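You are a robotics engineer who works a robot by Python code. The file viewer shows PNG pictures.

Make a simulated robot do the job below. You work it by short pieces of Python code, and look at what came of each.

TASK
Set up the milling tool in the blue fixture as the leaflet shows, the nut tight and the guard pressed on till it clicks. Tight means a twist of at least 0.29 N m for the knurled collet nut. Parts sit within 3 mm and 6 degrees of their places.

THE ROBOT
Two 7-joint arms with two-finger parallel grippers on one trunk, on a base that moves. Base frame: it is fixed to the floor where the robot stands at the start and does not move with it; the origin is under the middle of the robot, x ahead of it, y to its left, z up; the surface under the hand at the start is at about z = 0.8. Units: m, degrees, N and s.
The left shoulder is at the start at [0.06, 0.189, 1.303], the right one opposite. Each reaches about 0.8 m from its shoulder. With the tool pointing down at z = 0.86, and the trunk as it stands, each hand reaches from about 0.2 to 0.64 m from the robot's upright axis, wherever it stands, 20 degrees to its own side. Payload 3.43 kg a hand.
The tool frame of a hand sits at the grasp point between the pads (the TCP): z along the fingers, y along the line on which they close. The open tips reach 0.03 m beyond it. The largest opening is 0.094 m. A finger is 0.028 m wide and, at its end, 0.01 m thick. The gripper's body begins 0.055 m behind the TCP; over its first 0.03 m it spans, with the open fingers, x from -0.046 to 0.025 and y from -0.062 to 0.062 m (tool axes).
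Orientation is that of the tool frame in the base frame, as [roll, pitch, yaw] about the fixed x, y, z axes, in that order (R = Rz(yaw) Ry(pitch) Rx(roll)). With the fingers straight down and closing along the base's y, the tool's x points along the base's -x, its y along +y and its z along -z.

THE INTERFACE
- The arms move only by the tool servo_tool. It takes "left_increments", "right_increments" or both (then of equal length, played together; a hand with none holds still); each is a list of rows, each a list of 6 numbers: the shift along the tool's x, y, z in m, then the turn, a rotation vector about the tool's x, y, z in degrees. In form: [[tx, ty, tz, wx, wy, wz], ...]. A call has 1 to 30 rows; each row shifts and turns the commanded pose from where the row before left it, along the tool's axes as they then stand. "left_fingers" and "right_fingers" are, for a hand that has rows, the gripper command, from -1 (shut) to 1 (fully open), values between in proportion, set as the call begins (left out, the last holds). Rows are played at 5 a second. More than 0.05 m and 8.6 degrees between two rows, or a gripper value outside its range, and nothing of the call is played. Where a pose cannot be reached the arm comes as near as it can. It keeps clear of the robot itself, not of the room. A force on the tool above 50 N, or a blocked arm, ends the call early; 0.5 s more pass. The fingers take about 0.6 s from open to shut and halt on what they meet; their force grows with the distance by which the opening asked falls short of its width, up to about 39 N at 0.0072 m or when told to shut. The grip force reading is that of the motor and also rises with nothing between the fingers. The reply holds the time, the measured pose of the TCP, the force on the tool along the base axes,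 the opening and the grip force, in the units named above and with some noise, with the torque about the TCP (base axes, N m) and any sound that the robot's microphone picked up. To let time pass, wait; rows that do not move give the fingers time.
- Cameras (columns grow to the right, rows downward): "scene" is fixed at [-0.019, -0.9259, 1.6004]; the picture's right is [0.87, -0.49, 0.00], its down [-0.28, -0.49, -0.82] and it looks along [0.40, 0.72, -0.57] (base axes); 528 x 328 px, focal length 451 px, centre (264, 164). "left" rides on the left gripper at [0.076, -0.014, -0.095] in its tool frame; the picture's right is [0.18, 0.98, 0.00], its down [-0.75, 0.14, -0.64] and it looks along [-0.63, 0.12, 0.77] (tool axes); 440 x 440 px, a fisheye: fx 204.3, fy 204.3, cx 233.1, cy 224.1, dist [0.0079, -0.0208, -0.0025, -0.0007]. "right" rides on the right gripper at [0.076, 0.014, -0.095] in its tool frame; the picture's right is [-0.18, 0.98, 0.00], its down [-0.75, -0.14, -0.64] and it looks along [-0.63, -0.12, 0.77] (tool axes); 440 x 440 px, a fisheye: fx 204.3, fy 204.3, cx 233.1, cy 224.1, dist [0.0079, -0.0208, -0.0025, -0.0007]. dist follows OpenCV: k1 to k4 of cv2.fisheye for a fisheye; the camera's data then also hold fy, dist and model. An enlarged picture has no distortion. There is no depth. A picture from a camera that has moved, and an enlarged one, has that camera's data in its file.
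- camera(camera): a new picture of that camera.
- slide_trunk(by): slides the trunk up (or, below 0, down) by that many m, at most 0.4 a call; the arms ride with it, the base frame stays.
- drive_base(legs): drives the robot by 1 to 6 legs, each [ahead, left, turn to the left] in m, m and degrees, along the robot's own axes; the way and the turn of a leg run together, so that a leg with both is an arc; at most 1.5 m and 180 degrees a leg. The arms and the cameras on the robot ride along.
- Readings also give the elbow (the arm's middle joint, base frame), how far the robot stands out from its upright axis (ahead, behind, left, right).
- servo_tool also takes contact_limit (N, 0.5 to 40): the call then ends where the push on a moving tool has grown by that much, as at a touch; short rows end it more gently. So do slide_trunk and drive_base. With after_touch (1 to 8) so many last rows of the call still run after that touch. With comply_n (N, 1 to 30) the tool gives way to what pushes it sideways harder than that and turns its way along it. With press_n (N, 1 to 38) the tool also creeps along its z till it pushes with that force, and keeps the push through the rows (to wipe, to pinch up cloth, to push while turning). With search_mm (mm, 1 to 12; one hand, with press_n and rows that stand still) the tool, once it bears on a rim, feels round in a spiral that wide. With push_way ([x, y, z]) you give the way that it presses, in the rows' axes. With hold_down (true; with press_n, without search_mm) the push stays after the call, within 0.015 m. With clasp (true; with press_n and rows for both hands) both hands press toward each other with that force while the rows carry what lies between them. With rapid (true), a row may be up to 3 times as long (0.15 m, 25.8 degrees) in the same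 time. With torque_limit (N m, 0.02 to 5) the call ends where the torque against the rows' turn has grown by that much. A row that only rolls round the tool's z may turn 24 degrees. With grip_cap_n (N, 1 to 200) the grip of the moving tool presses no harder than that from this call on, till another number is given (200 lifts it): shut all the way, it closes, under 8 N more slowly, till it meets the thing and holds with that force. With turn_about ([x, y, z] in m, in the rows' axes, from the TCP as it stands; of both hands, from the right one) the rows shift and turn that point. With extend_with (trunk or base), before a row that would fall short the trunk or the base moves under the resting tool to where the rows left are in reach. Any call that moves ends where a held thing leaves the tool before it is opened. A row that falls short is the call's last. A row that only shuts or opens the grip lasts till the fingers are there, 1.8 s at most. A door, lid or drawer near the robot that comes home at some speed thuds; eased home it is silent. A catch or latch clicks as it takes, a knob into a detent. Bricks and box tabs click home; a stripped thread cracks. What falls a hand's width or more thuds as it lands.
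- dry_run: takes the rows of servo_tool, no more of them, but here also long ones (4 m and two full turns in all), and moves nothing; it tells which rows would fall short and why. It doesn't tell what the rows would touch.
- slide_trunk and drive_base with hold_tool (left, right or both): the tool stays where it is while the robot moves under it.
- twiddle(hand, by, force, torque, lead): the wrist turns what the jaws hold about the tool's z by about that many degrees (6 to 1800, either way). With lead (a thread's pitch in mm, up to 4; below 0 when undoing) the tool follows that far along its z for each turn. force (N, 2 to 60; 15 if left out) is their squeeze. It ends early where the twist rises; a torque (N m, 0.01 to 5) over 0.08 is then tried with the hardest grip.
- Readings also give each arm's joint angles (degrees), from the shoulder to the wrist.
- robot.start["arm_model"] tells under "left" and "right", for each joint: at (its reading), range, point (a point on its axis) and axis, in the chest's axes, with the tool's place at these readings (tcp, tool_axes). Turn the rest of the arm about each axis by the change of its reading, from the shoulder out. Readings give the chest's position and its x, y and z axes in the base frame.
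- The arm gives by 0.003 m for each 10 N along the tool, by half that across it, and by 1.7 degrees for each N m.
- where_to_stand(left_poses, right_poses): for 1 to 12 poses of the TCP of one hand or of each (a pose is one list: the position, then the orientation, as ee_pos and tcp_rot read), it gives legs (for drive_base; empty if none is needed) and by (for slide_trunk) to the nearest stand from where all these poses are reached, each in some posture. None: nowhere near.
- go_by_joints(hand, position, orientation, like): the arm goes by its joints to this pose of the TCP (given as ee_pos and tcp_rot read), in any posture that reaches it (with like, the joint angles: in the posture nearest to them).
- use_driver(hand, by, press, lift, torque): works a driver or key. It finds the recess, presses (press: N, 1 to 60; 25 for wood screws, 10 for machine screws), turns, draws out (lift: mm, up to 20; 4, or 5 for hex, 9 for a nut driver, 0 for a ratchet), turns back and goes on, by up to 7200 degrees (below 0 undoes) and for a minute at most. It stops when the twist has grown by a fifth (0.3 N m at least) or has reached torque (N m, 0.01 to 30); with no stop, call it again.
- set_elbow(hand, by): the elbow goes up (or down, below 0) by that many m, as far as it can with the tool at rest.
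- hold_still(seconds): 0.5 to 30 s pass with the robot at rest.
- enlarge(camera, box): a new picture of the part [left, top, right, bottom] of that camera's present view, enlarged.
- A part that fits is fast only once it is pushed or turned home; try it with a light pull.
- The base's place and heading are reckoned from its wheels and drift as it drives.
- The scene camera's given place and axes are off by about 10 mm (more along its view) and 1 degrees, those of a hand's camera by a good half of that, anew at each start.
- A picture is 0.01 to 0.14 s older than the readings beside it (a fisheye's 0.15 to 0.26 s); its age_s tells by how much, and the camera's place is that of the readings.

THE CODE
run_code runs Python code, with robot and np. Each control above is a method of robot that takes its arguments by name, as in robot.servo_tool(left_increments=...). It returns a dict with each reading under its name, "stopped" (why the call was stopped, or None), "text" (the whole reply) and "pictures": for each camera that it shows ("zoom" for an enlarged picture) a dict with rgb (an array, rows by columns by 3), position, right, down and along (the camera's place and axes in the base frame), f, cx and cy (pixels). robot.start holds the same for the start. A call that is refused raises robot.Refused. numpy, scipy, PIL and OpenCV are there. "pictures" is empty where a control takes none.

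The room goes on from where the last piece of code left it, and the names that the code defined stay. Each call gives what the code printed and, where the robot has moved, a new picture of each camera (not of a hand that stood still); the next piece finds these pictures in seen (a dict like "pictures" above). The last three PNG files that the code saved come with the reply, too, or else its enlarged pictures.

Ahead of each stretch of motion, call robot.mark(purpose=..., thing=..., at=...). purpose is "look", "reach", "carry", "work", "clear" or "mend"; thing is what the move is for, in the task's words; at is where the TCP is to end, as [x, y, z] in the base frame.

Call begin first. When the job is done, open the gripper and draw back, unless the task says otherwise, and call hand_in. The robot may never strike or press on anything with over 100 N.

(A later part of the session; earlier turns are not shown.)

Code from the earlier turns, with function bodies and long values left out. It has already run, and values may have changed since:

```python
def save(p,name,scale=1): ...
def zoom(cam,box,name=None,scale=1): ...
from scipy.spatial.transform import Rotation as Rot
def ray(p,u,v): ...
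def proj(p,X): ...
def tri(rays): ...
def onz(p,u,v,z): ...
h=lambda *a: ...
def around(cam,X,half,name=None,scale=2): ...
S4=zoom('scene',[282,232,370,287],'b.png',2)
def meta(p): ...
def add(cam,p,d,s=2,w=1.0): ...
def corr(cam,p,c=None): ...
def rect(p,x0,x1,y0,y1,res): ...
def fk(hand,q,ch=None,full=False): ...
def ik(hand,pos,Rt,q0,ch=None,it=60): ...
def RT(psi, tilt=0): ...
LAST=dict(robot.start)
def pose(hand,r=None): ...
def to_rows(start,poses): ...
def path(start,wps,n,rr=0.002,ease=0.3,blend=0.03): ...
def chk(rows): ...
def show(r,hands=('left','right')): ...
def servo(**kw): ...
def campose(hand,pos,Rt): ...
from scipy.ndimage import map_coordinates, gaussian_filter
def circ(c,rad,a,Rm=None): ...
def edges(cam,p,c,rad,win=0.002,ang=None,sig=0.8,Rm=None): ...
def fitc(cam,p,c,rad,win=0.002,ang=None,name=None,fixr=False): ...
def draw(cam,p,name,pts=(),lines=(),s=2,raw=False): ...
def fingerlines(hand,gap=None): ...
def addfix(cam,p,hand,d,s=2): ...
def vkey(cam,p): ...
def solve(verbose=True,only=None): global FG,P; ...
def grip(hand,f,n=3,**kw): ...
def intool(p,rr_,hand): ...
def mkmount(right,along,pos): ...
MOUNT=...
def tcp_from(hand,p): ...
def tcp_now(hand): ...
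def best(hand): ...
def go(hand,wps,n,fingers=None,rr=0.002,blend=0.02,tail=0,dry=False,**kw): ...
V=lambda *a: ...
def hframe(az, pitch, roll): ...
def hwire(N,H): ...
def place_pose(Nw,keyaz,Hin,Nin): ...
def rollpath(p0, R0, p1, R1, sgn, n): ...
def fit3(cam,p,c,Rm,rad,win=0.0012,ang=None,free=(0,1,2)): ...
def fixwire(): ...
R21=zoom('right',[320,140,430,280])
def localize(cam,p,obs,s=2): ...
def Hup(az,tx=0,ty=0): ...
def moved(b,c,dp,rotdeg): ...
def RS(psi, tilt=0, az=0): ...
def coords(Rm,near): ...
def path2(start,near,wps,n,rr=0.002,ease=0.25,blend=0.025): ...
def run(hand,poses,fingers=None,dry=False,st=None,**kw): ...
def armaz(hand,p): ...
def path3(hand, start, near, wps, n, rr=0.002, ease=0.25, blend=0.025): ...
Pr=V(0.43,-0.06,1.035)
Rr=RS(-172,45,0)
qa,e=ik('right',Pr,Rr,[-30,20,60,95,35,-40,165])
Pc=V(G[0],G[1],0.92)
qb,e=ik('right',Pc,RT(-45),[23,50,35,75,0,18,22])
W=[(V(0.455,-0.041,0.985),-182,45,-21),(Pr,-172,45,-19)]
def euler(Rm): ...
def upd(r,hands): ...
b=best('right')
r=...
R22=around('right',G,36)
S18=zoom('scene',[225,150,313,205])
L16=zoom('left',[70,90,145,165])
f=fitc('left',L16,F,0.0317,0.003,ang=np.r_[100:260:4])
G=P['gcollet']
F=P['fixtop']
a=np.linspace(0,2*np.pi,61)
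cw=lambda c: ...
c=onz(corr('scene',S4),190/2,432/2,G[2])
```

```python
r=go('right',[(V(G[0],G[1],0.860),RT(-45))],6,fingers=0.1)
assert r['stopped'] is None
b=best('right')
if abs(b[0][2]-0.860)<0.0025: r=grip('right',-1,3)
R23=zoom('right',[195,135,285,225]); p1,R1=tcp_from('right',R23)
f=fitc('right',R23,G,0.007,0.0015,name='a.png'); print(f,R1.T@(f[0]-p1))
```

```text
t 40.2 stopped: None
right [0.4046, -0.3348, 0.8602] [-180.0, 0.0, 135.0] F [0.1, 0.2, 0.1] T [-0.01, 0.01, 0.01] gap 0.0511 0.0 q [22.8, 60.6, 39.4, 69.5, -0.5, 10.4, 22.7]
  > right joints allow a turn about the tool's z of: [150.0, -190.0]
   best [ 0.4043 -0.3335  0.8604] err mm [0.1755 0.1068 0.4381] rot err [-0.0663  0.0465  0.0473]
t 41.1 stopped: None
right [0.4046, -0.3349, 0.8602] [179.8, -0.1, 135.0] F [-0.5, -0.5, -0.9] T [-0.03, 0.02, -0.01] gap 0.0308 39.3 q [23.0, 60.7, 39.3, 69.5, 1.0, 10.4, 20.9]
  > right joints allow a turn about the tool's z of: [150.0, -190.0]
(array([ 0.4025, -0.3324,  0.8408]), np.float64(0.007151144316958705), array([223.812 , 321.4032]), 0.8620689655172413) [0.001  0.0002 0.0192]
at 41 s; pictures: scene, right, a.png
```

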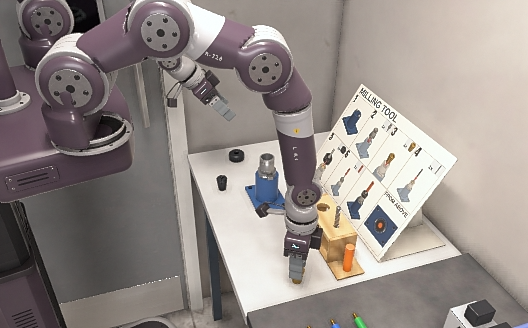

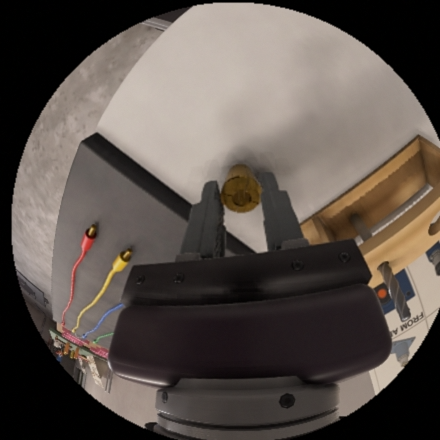

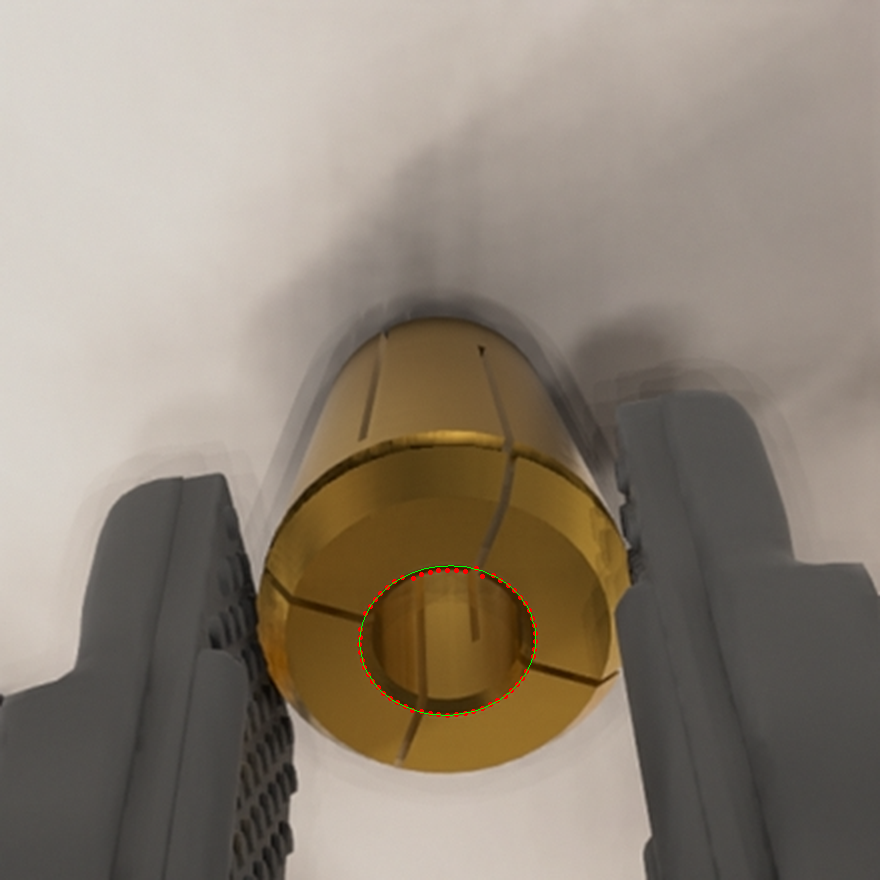

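```python
M=(P['mouth']*0.5+V(F[0],F[1],P['mouth'][2])*0.5); print(M)
Cin=V(0.0007,0.0001,0.0192)
Rp=RT(-52); Pp=M-Rp@Cin+V(0,0,0.043)
b=best('right')
W=[(V(b[0][0]+0.005,b[0][1]+0.01,0.96),RT(-45)),(V(0.465,-0.13,1.04),RT(-50)),(V(Pp[0],Pp[1],1.04),Rp),(Pp,Rp)]
go('right',W,20,dry=True,blend=0.025)
robot.mark(purpose='carry',thing='brass collet into the tool holder',at=[float(Pp[0]),float(Pp[1]),0.973])
r=go('right',W,20,blend=0.025)
S19=zoom('scene',[225,125,313,180]); draw('scene',S19,'a.png',lines=[[M,M+V(0,0,0.06)],circ(M,np.full(61,0.016),a)])
L17=zoom('left',[60,115,135,200]); draw('left',L17,'b.png',lines=[[M,M+V(0,0,0.06)],circ(M,np.full(61,0.016),a)])
R24=zoom('right',[195,135,285,225]); draw('right',R24,'c.png',lines=[circ(M,np.full(61,0.016),a)])
```

```text
[ 0.4922 -0.0411  0.9422]
(np.float64(0.0309), np.float64(0.71)) every row is in reach
t 45.7 stopped: None
right [0.4913, -0.039, 1.0049] [-180.0, -0.1, 127.9] F [-1.1, 0.6, -1.5] T [0.01, 0.04, 0.01] gap 0.0308 38.9 q [-19.1, 47.8, 28.9, 70.7, -0.1, 32.6, 71.3]
  > right joints allow a turn about the tool's z of: [100.0, -240.0]
   best [ 0.4917 -0.0389  1.0043] err mm [-0.8596  2.7864 -0.0933] rot err [ 0.0255  0.0552 -0.1119]
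at 46 s; pictures: scene, right, a.png, b.png, c.png
```

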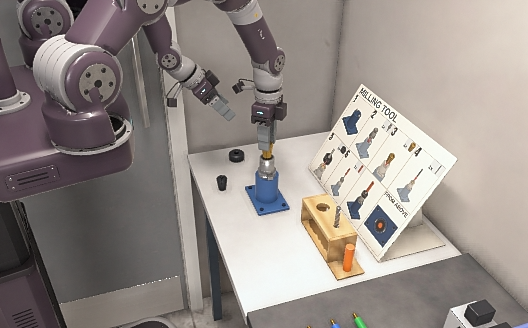

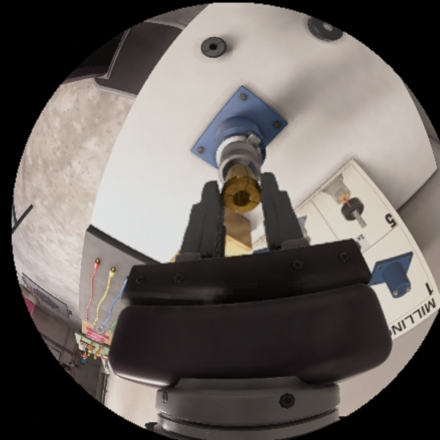

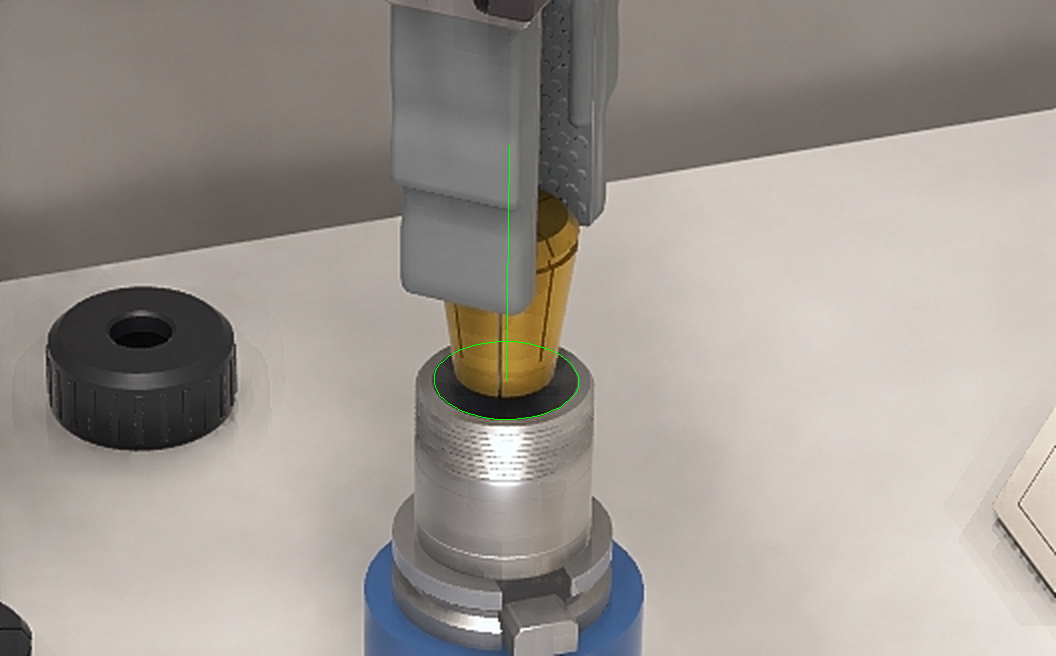

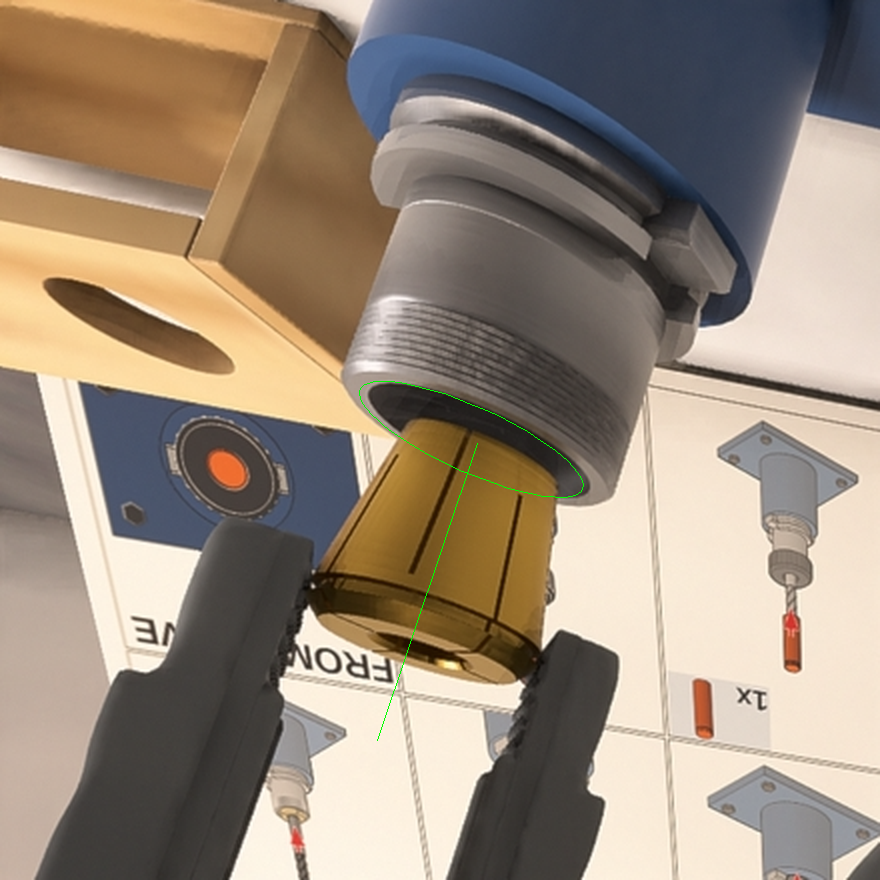

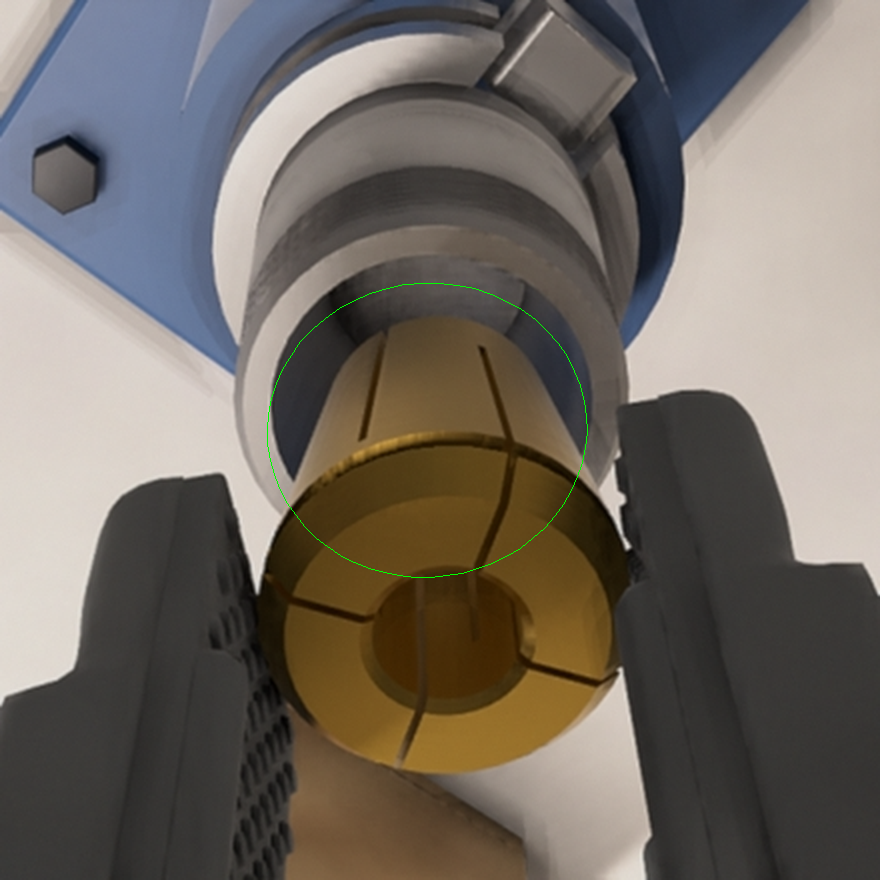

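```python
p1,R1=tcp_from('right',R24)
f=fitc('right',R24,M+V(-0.0018,0.0024,0),0.016,0.0012,ang=np.r_[45:215:4],fixr=True,name='a.png'); print(f,'mouth in tool',R1.T@(f[0]-p1))
fl=fitc('left',L17,M+V(0.001,0,0),0.016,0.002,ang=np.r_[50:210:4],fixr=True); print(fl)
qL=localize('left',L17,[(M,fl[2]*2),(P['rackTL'],(213,274))]); qS=corr('scene',S19)
c=V(M[0],M[1],0.9848)
draw('left',qL,'b.png',lines=cw(c),raw=True); draw('scene',qS,'c.png',lines=cw(c),raw=True)
```

```text
(array([ 0.4913, -0.0385,  0.9422]), 0.016, array([215.7328, 206.8309]), 0.9767441860465116) mouth in tool [ 0.0007 -0.0004  0.0615]
(array([ 0.4925, -0.0397,  0.9422]), 0.016, array([242.4804, 222.6804]), 1.0)
at 46 s; pictures: a.png, b.png, c.png
```

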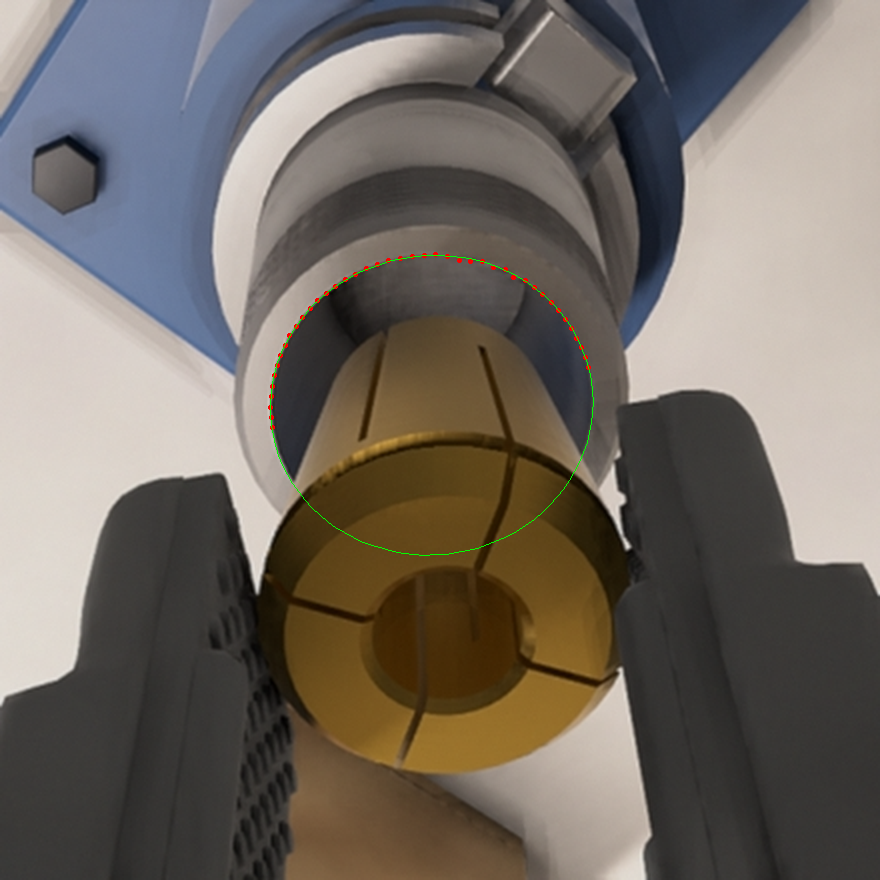

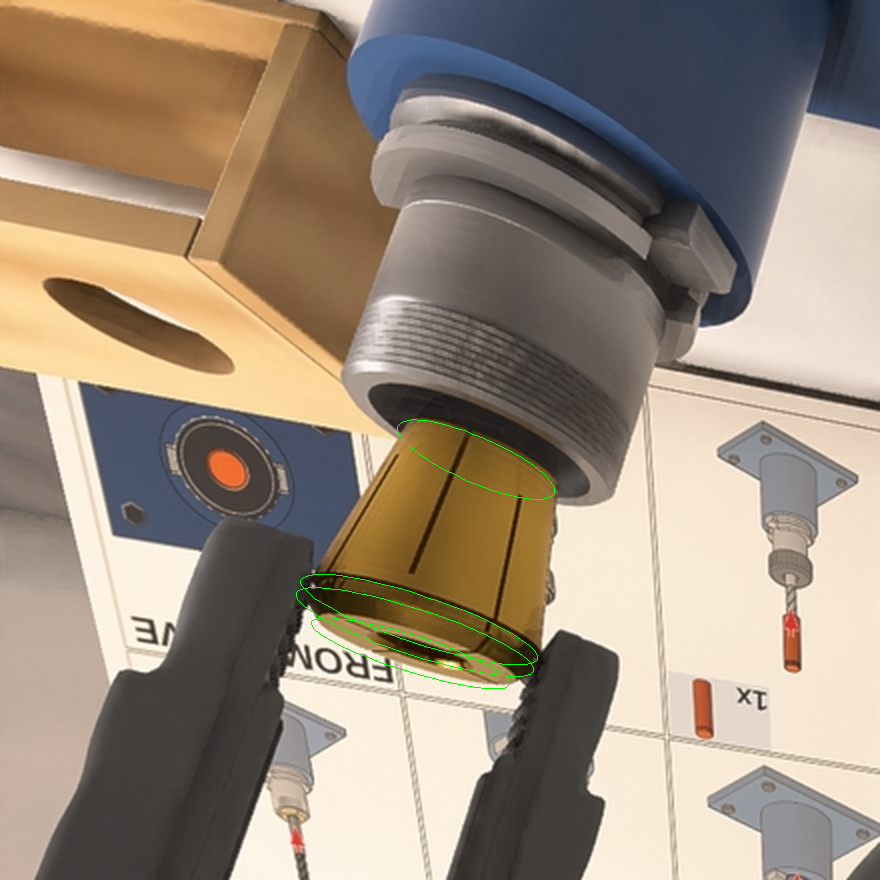

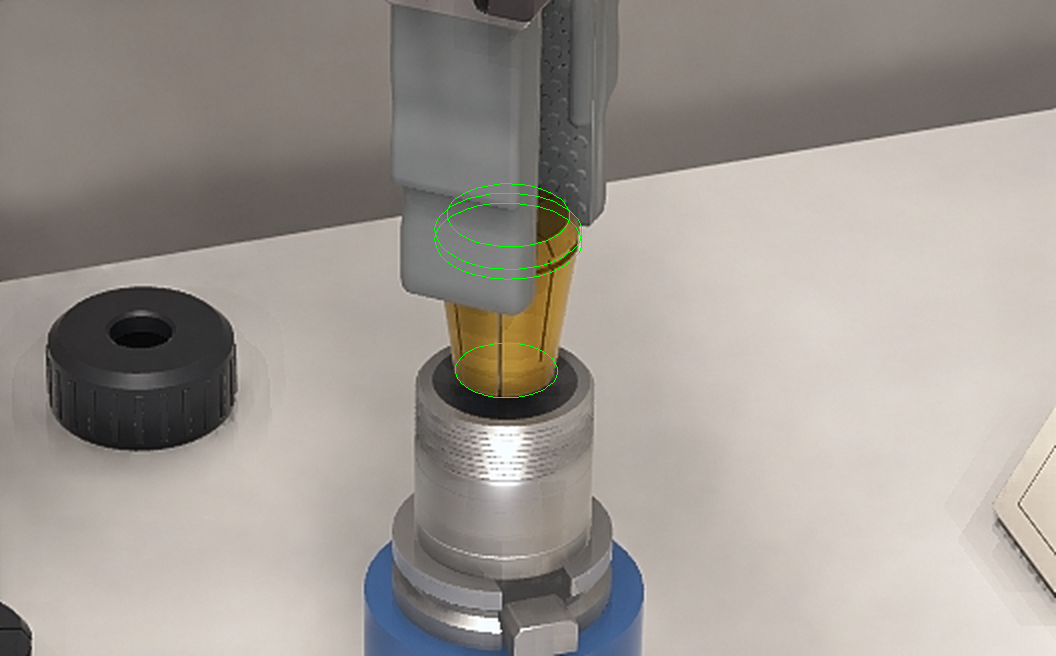

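```python
b=best('right')
r=go('right',[(b[0]+b[1]@V(0,-0.0005,0)+V(0,0,-0.031),b[1])],7,contact_limit=4)
L18=zoom('left',[60,115,135,200],'a.png',2)
S20=zoom('scene',[225,125,313,180],'b.png',2)
```

```text
t 47.7 stopped: None
right [0.4929, -0.0406, 0.9737] [-179.9, -0.1, 127.9] F [-0.2, 0.0, -1.5] T [-0.01, 0.0, 0.0] gap 0.0308 39.6 q [-19.1, 52.4, 29.3, 67.9, -0.1, 30.3, 71.3]
  > right joints allow a turn about the tool's z of: [100.0, -240.0]
   best [ 0.493  -0.04    0.9732] err mm [ 1.6459 -0.7666 -0.15  ] rot err [-0.0146  0.008  -0.0006]
at 48 s; pictures: scene, right, a.png, b.png
```

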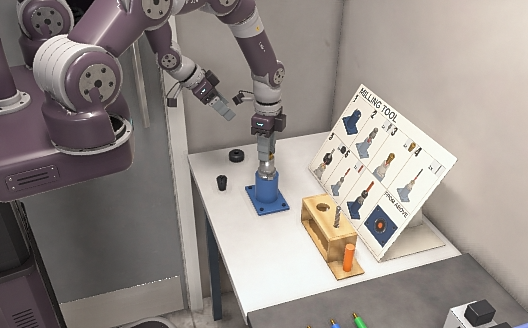

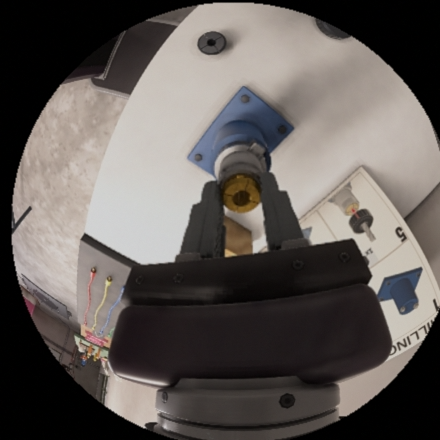

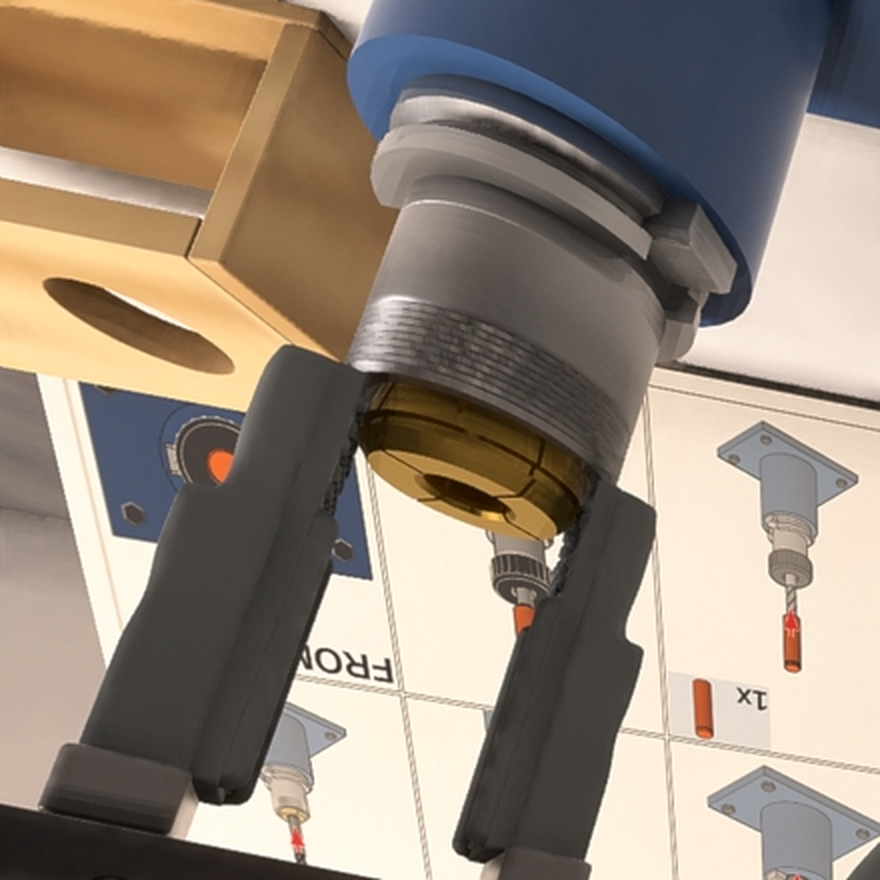

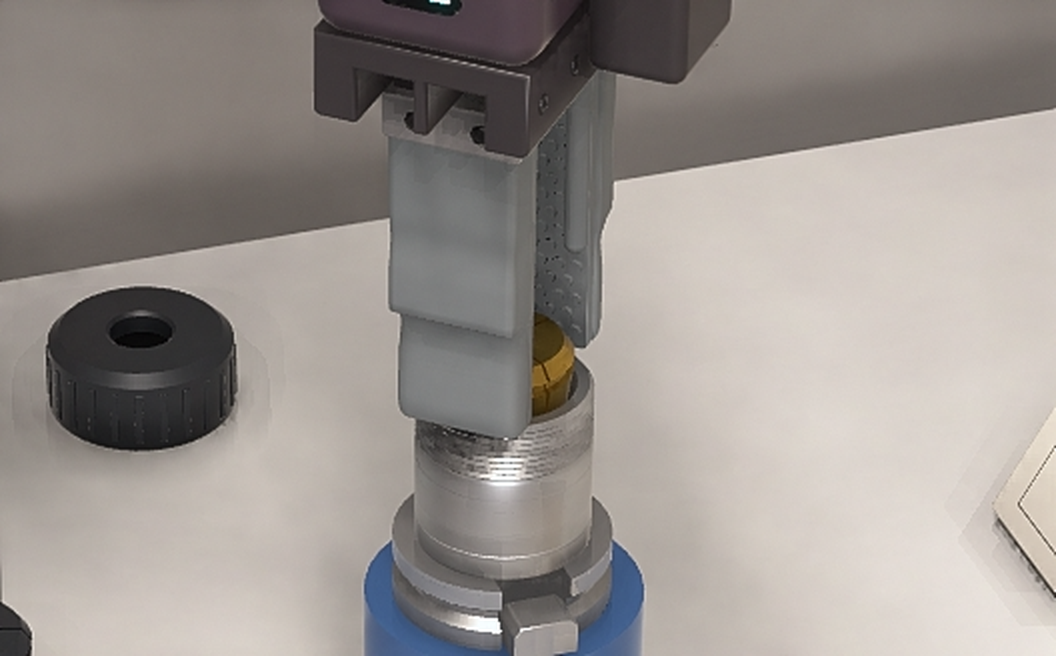

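```python
CMD={}
Rn=RT(-52.05); CMD['right']=(M-Rn@V(0.0007,-0.0004,0.0615)+Rn@V(0,-0.0005,0)+V(0,0,-0.0305),Rn); print(CMD['right'][0])
def mv(hand,poses,fingers=None,dry=False,**kw):
    st=CMD[hand]; rows=to_rows(st,poses); a=chk(rows); k={hand+'_increments':rows}
    if dry: print(a,robot.dry_run(**k)['text']); return
    if fingers is not None: k[hand+'_fingers']=fingers
    b0=best(hand); r=servo(**k,**kw); b=best(hand)
    if r['stopped'] is None and 'press_n' not in kw: CMD[hand]=poses[-1]
    else: CMD[hand]=(st[0]+b[0]-b0[0],b[1])
    print('   cmd',CMD[hand][0],'reading-cmd mm',np.round((b[0]-CMD[hand][0])*1000,1),'rot',np.round(Rot.from_matrix(b[1]@CMD[hand][1].T).as_rotvec(degrees=True),2)); return r
def gw(hand,wps,n,fingers=None,head=0,tail=0,blend=0.02,ease=0.3,**kw):
    ps=[CMD[hand]]*head+path(CMD[hand],wps,n,blend=blend,ease=ease); return mv(hand,ps+[ps[-1]]*tail,fingers,**kw)
Cu=P['cutter']; c0=CMD['right'][0]
W=[(c0+V(0,0,0.04),Rn),(V(Cu[0]-0.004,Cu[1]+0.02,1.01),RT(-45)),(V(Cu[0],Cu[1],0.98),RT(-45))]
gw('right',W,15,head=3,dry=True)
robot.mark(purpose='clear',thing='brass collet',at=[float(x) for x in c0+V(0,0,0.04)])
r=gw('right',W[:1],3,fingers=-0.05,head=3)
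robot.mark(purpose='reach',thing='milling cutter',at=[float(Cu[0]),float(Cu[1]),0.925])
r=gw('right',W[1:],13)
R25=around('right',Cu-V(0,0,0.02),45); draw('right',R25,'a.png',pts=[Cu,P['cuthole']])
S21=zoom('scene',[225,135,313,190]); draw('scene',S21,'b.png',lines=cw(V(M[0],M[1],0.948))[:2])
L19=zoom('left',[60,115,135,200],'c.png',2)
```

```text
[ 0.4926 -0.0417  0.9732]
(np.float64(0.0288), np.float64(0.86)) every row is in reach
t 50.2 stopped: None
right [0.4923, -0.0397, 1.0143] [179.9, 0.5, 128.0] F [-0.7, 0.2, -0.3] T [0.01, -0.04, -0.02] gap 0.045 0.0 q [-19.1, 46.2, 29.0, 71.7, -0.8, 32.8, 71.9]
  > right joints allow a turn about the tool's z of: [100.0, -240.0]
   cmd [ 0.4926 -0.0417  1.0132] reading-cmd mm [0.2 1.9 0.6] rot [-0.38 -0.4   0.02]
t 53.7 stopped: None
right [0.5355, -0.2922, 0.9817] [180.0, 0.2, 135.1] F [0.0, -0.3, -0.3] T [-0.01, 0.04, -0.04] gap 0.045 0.0 q [12.4, 56.8, 25.1, 61.8, -0.2, 35.9, 32.6]
  > right joints allow a turn about the tool's z of: [140.0, -200.0]
   cmd [ 0.535  -0.2948  0.98  ] reading-cmd mm [0.2 2.4 1.7] rot [-0.16 -0.22  0.13]
at 54 s; pictures: scene, right, a.png, b.png, c.png
```

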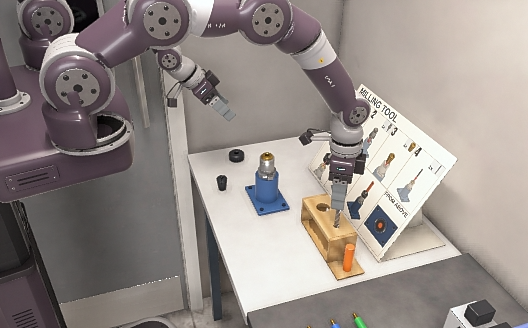

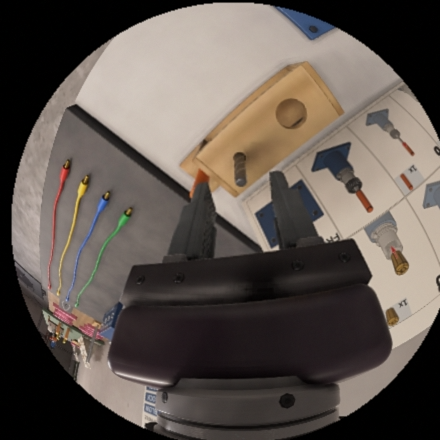

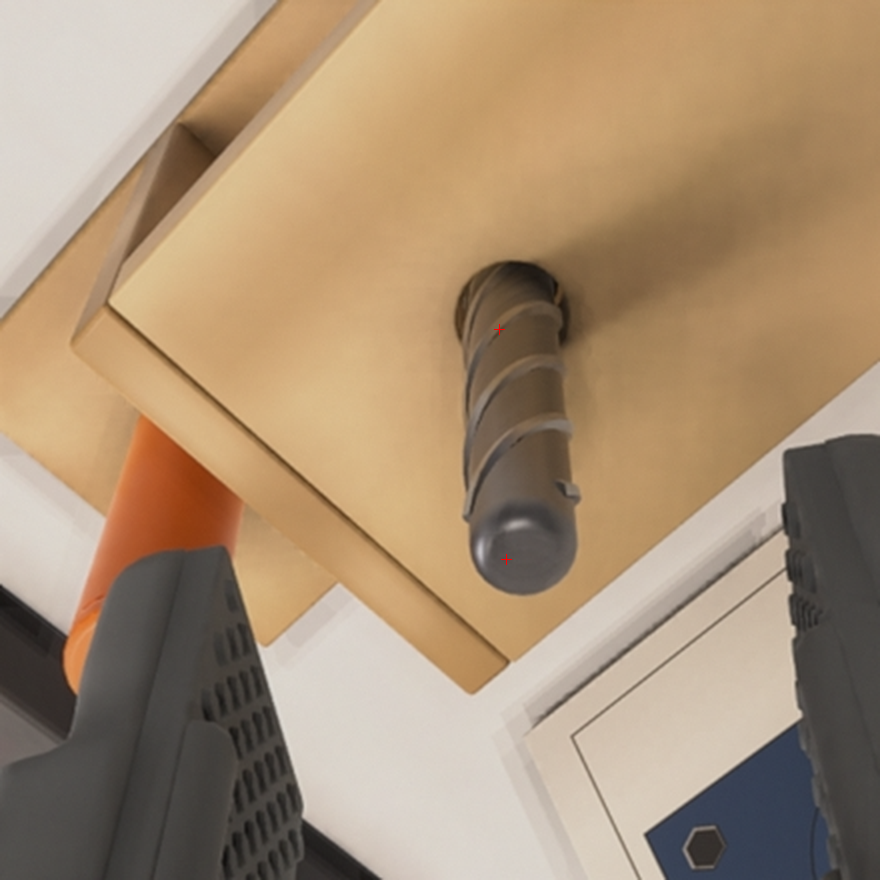

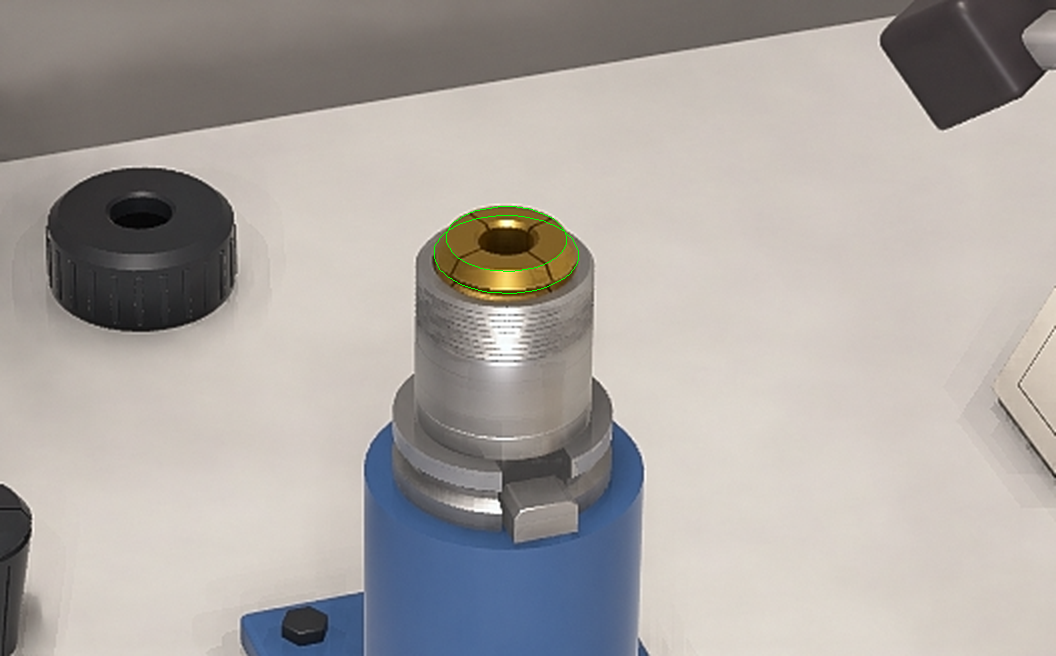

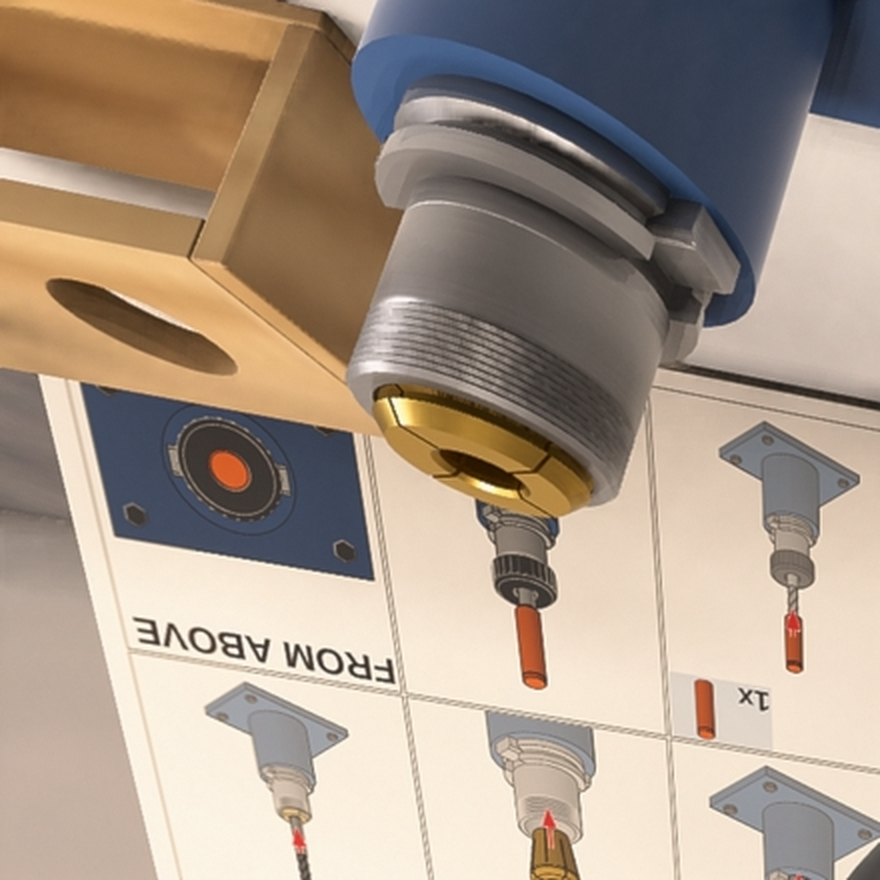

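```python
def as_cmd(hand,p):
    """picture data with the camera where the commanded pose puts it"""
    t,Mm=MOUNT[hand]; p0,R0=CMD[hand]; q=dict(p); q['position']=p0+R0@t; q['right'],q['down'],q['along']=(R0@Mm).T; return q
q=corr('right',as_cmd('right',R25))
t1=onz(q,522/2,556/2,Cu[2]); t2=onz(q,512/2,317/2,P['cuthole'][2]); print((t1-Cu)*1000,(t2-P['cuthole'])*1000,np.linalg.norm(onz(q,470/2,545/2,Cu[2]-0.003)-onz(q,577/2,545/2,Cu[2]-0.003)),np.linalg.norm(onz(q,455/2,317/2,0.8776)-onz(q,570/2,317/2,0.8776)))
print((onz(q,72/2,347/2,0.8776)-P['rackTR'])*1000,(onz(q,471/2,695/2,0.8776)-P['rackTRb'])*1000)
tg=(t1+t2)/2
r=gw('right',[(V(tg[0],tg[1],0.926),RT(-45))],6,fingers=-0.3)
assert r['stopped'] is None
r=grip('right',-1,3)
R26=zoom('right',[190,130,290,250],'a.png',2)
```

```text
[ 0.2374 -0.0875  0.    ] [-0.5729  0.795   0.    ] 0.010204295556483058 0.013543944144789858
[-0.2163  0.7289  0.1399] [-0.6478  0.9763  0.1864]
t 55.4 stopped: None
right [0.5357, -0.2938, 0.9261] [180.0, 0.1, 135.1] F [0.0, -0.6, -1.2] T [0.02, 0.01, 0.02] gap 0.0328 0.1 q [12.3, 66.6, 24.1, 55.3, -0.2, 33.8, 32.7]
  > right joints allow a turn about the tool's z of: [140.0, -200.0]
   cmd [ 0.5351 -0.2946  0.926 ] reading-cmd mm [0.7 1.2 0.4] rot [-0.11 -0.08  0.13]
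t 56.3 stopped: None
right [0.5363, -0.2945, 0.9276] [-179.8, 0.3, 135.2] F [-0.8, -1.3, 1.5] T [-0.07, 0.03, 0.0] gap 0.011 39.2 q [12.3, 66.6, 24.0, 55.2, -0.5, 34.1, 32.9]
  > right joints allow a turn about the tool's z of: [140.0, -200.0]
at 56 s; pictures: scene, right, a.png
```

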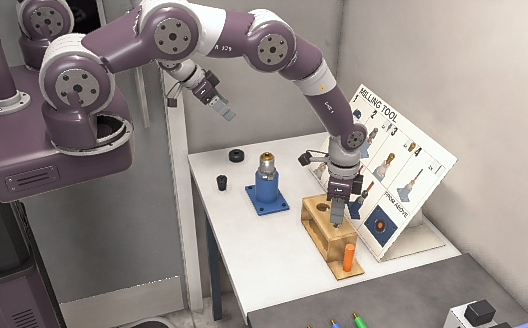

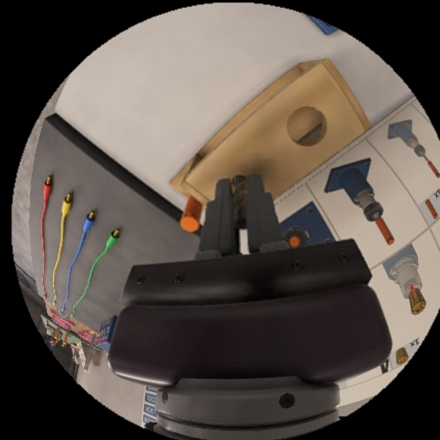

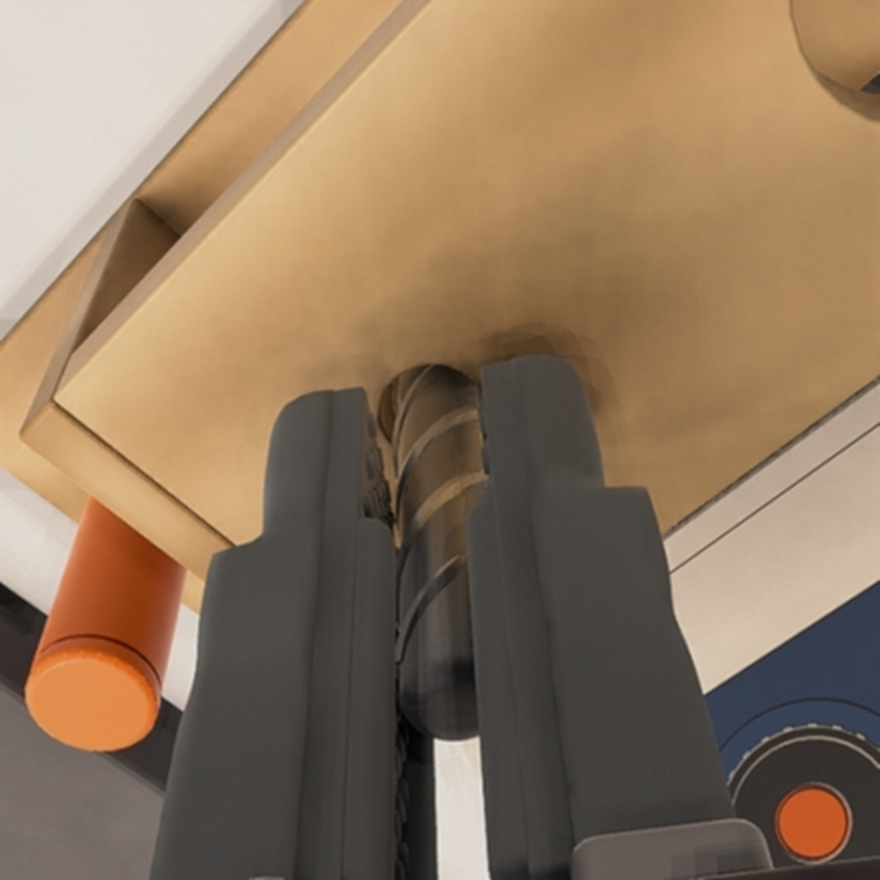

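```python
c0=CMD['right'][0]; Ct=V(M[0],M[1],0.948); Rp=RT(-50)
W=[(V(c0[0],c0[1],1.035),RT(-45)),(V(0.515,-0.18,1.10),RT(-47)),(V(Ct[0],Ct[1],1.10),Rp),(V(Ct[0],Ct[1],1.075),Rp)]
gw('right',W,25,dry=True)
robot.mark(purpose='carry',thing='milling cutter into the collet',at=[float(Ct[0]),float(Ct[1]),1.03])
r=gw('right',W,25)
S22=zoom('scene',[225,118,313,173]); draw('scene',S22,'a.png',lines=[[Ct,Ct+V(0,0,0.1)]])
L20=zoom('left',[55,135,130,225]); draw('left',L20,'b.png',lines=[[Ct,Ct+V(0,0,0.1)]])
R27=zoom('right',[200,100,274,190]); draw('right',as_cmd('right',R27),'c.png',lines=[circ(Ct,np.full(61,0.007),a),circ(M,np.full(61,0.016),a)])
```

```text
(np.float64(0.0226), np.float64(0.48)) every row is in reach
t 62.2 stopped: None
right [0.4933, -0.0393, 1.0761] [179.9, 0.2, 130.2] F [0.1, 0.1, -0.8] T [0.04, -0.02, 0.01] gap 0.011 38.8 q [-19.1, 38.2, 27.2, 75.5, -0.3, 38.9, 69.2]
  > right joints allow a turn about the tool's z of: [100.0, -240.0]
   cmd [ 0.4922 -0.0411  1.075 ] reading-cmd mm [1.1 2.3 0.6] rot [-0.11 -0.18  0.25]
at 62 s; pictures: scene, right, a.png, b.png, c.png
```

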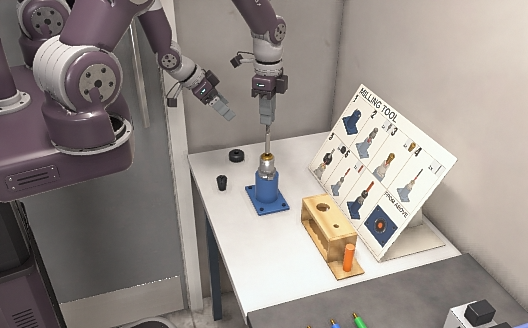

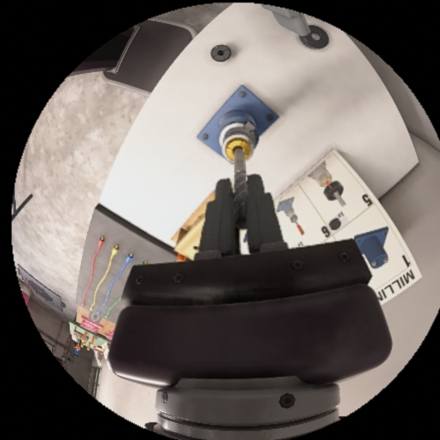

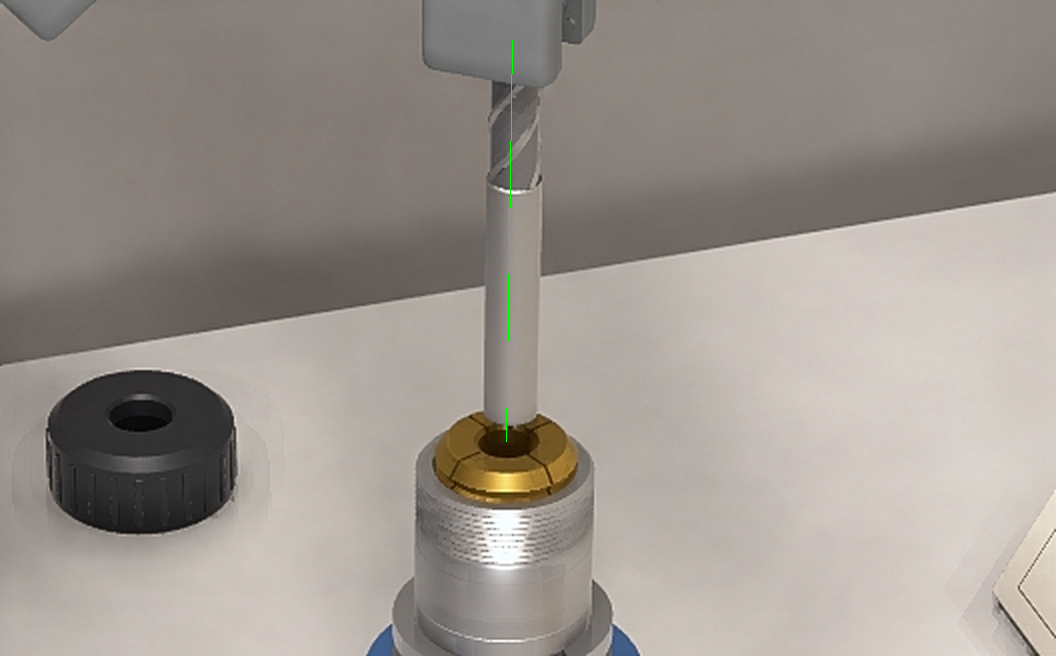

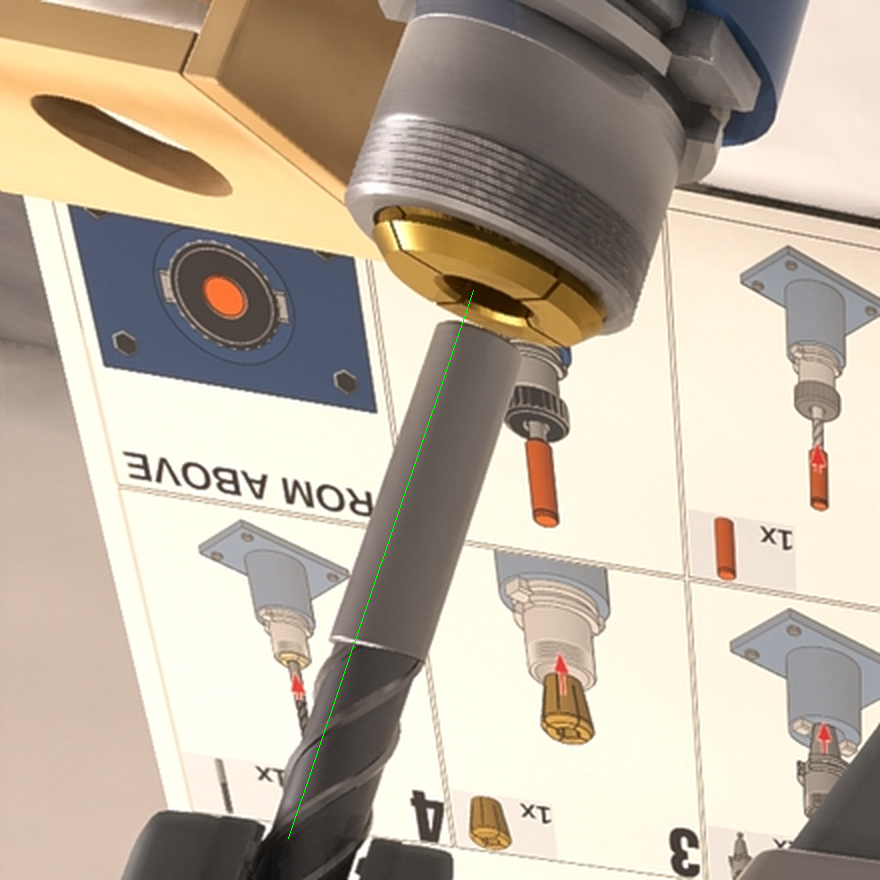

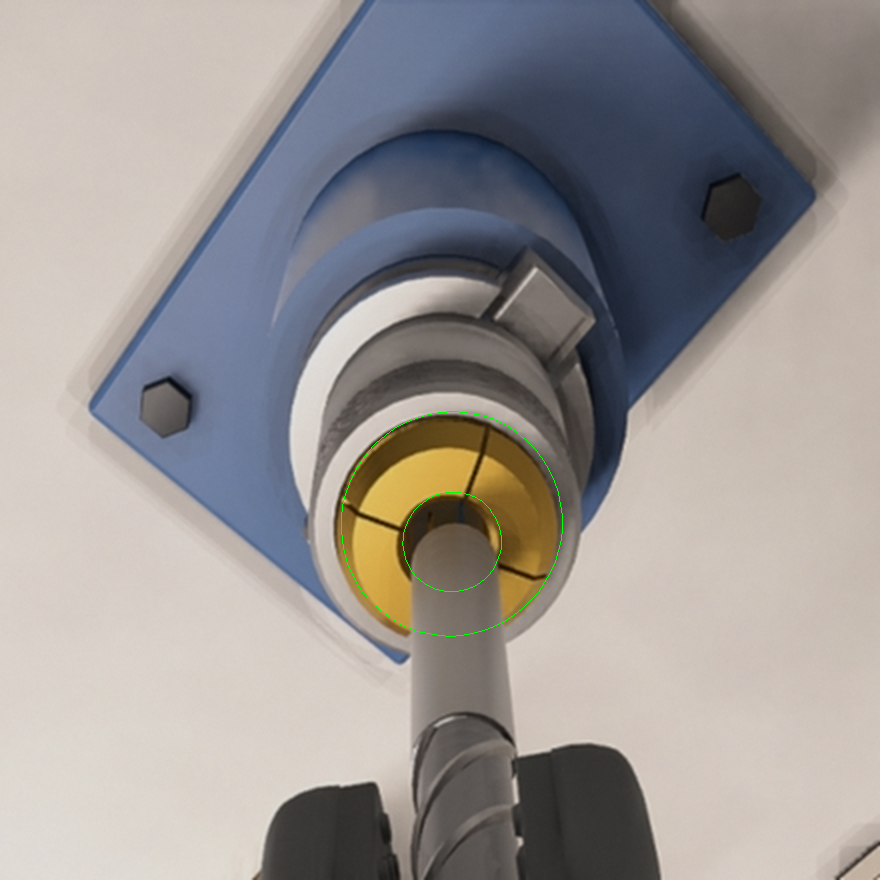

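```python
def silh(q,c,rad,zs,win=0.003,sig=0.8):
    """for an upright cylinder near c: lateral offsets of its middle from c, across the view, at the heights zs"""
    im=gaussian_filter(np.asarray(q['rgb']).astype(float),(sig,sig,0)); out=[]
    for z in zs:
        X=V(c[0],c[1],z); d=X-q['position']; n=V(-d[1],d[0],0); n/=np.linalg.norm(n); e=[]
        for sgn in (-1,1):
            ds=sgn*rad+np.linspace(-win,win,121); uv=proj(q,X+ds[:,None]*n)
            pr=np.stack([map_coordinates(im[...,k],[uv[:,1]-0.5,uv[:,0]-0.5],order=3,prefilter=False) for k in range(3)],-1)
            g=np.linalg.norm(np.gradient(pr,axis=0),axis=1); e.append(ds[np.argmax(g[2:-2])+2])
        out.append((z,(e[0]+e[1])/2,(e[1]-e[0])/2))
    return np.array(out),n
fs=fitc('scene',S22,Ct,0.0133,0.001); print(fs)
fl=fitc('left',L20,Ct+V(0.0012,0.0012,0),0.0133,0.0012); print(fl)
Rq=as_cmd('right',R27); fr=fitc('right',Rq,Ct+V(-0.0005,-0.0005,0),0.0133,0.001,ang=np.r_[10:250:5]); print(fr)
qS=localize('scene',S22,[(Ct,fs[2]*2)]); qL=localize('left',L20,[(Ct,fl[2]*2)]); qR=localize('right',Rq,[(Ct,fr[2]*2)])
for nm,q,zs in [('S',qS,np.arange(0.960,1.005,0.006)),('L',qL,np.arange(0.958,1.005,0.006)),('R',qR,np.arange(0.96,1.005,0.006))]:
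    o,n=silh(q,Ct,0.006,zs,0.002); print(nm,n,'\n',np.round(o[:,1:].T*1000,2))
draw('scene',qS,'a.png',lines=[circ(Ct,np.full(61,0.007),a),circ(Ct,np.full(61,0.0133),a)],raw=True); draw('left',qL,'b.png',lines=[circ(Ct,np.full(61,0.007),a),circ(Ct,np.full(61,0.0133),a),[Ct,Ct+V(0,0,0.1)]],raw=True)
```

```text
(array([ 0.4923, -0.0408,  0.948 ]), np.float64(0.013369493619540845), array([253.1595, 220.3129]), 0.9166666666666666)
(array([ 0.4943, -0.041 ,  0.948 ]), np.float64(0.013308518883081256), array([242.4124, 149.0066]), 0.8846153846153846)
(array([ 0.4918, -0.0419,  0.948 ]), np.float64(0.01341025942018429), array([223.5412, 273.2932]), 1.0)
S [-0.8648  0.5021  0.    ] 
 [[-0.78 -0.8  -0.75 -0.78 -0.88 -1.32 -0.85 -1.08]
 [ 5.85  5.87  5.88  5.88  5.88  6.62  6.05  5.98]]
L [0.7811 0.6244 0.    ] 
 [[1.3  1.52 1.4  1.42 1.43 1.43 1.42 1.42]
 [5.77 5.98 5.87 5.88 5.9  5.87 5.88 5.88]]
R [0.8393 0.5437 0.    ] 
 [[0.6  0.83 0.82 0.5  0.58 0.87 0.83 0.82]
 [6.2  5.87 5.92 5.8  6.15 5.87 5.87 5.88]]
at 62 s; pictures: a.png, b.png
```

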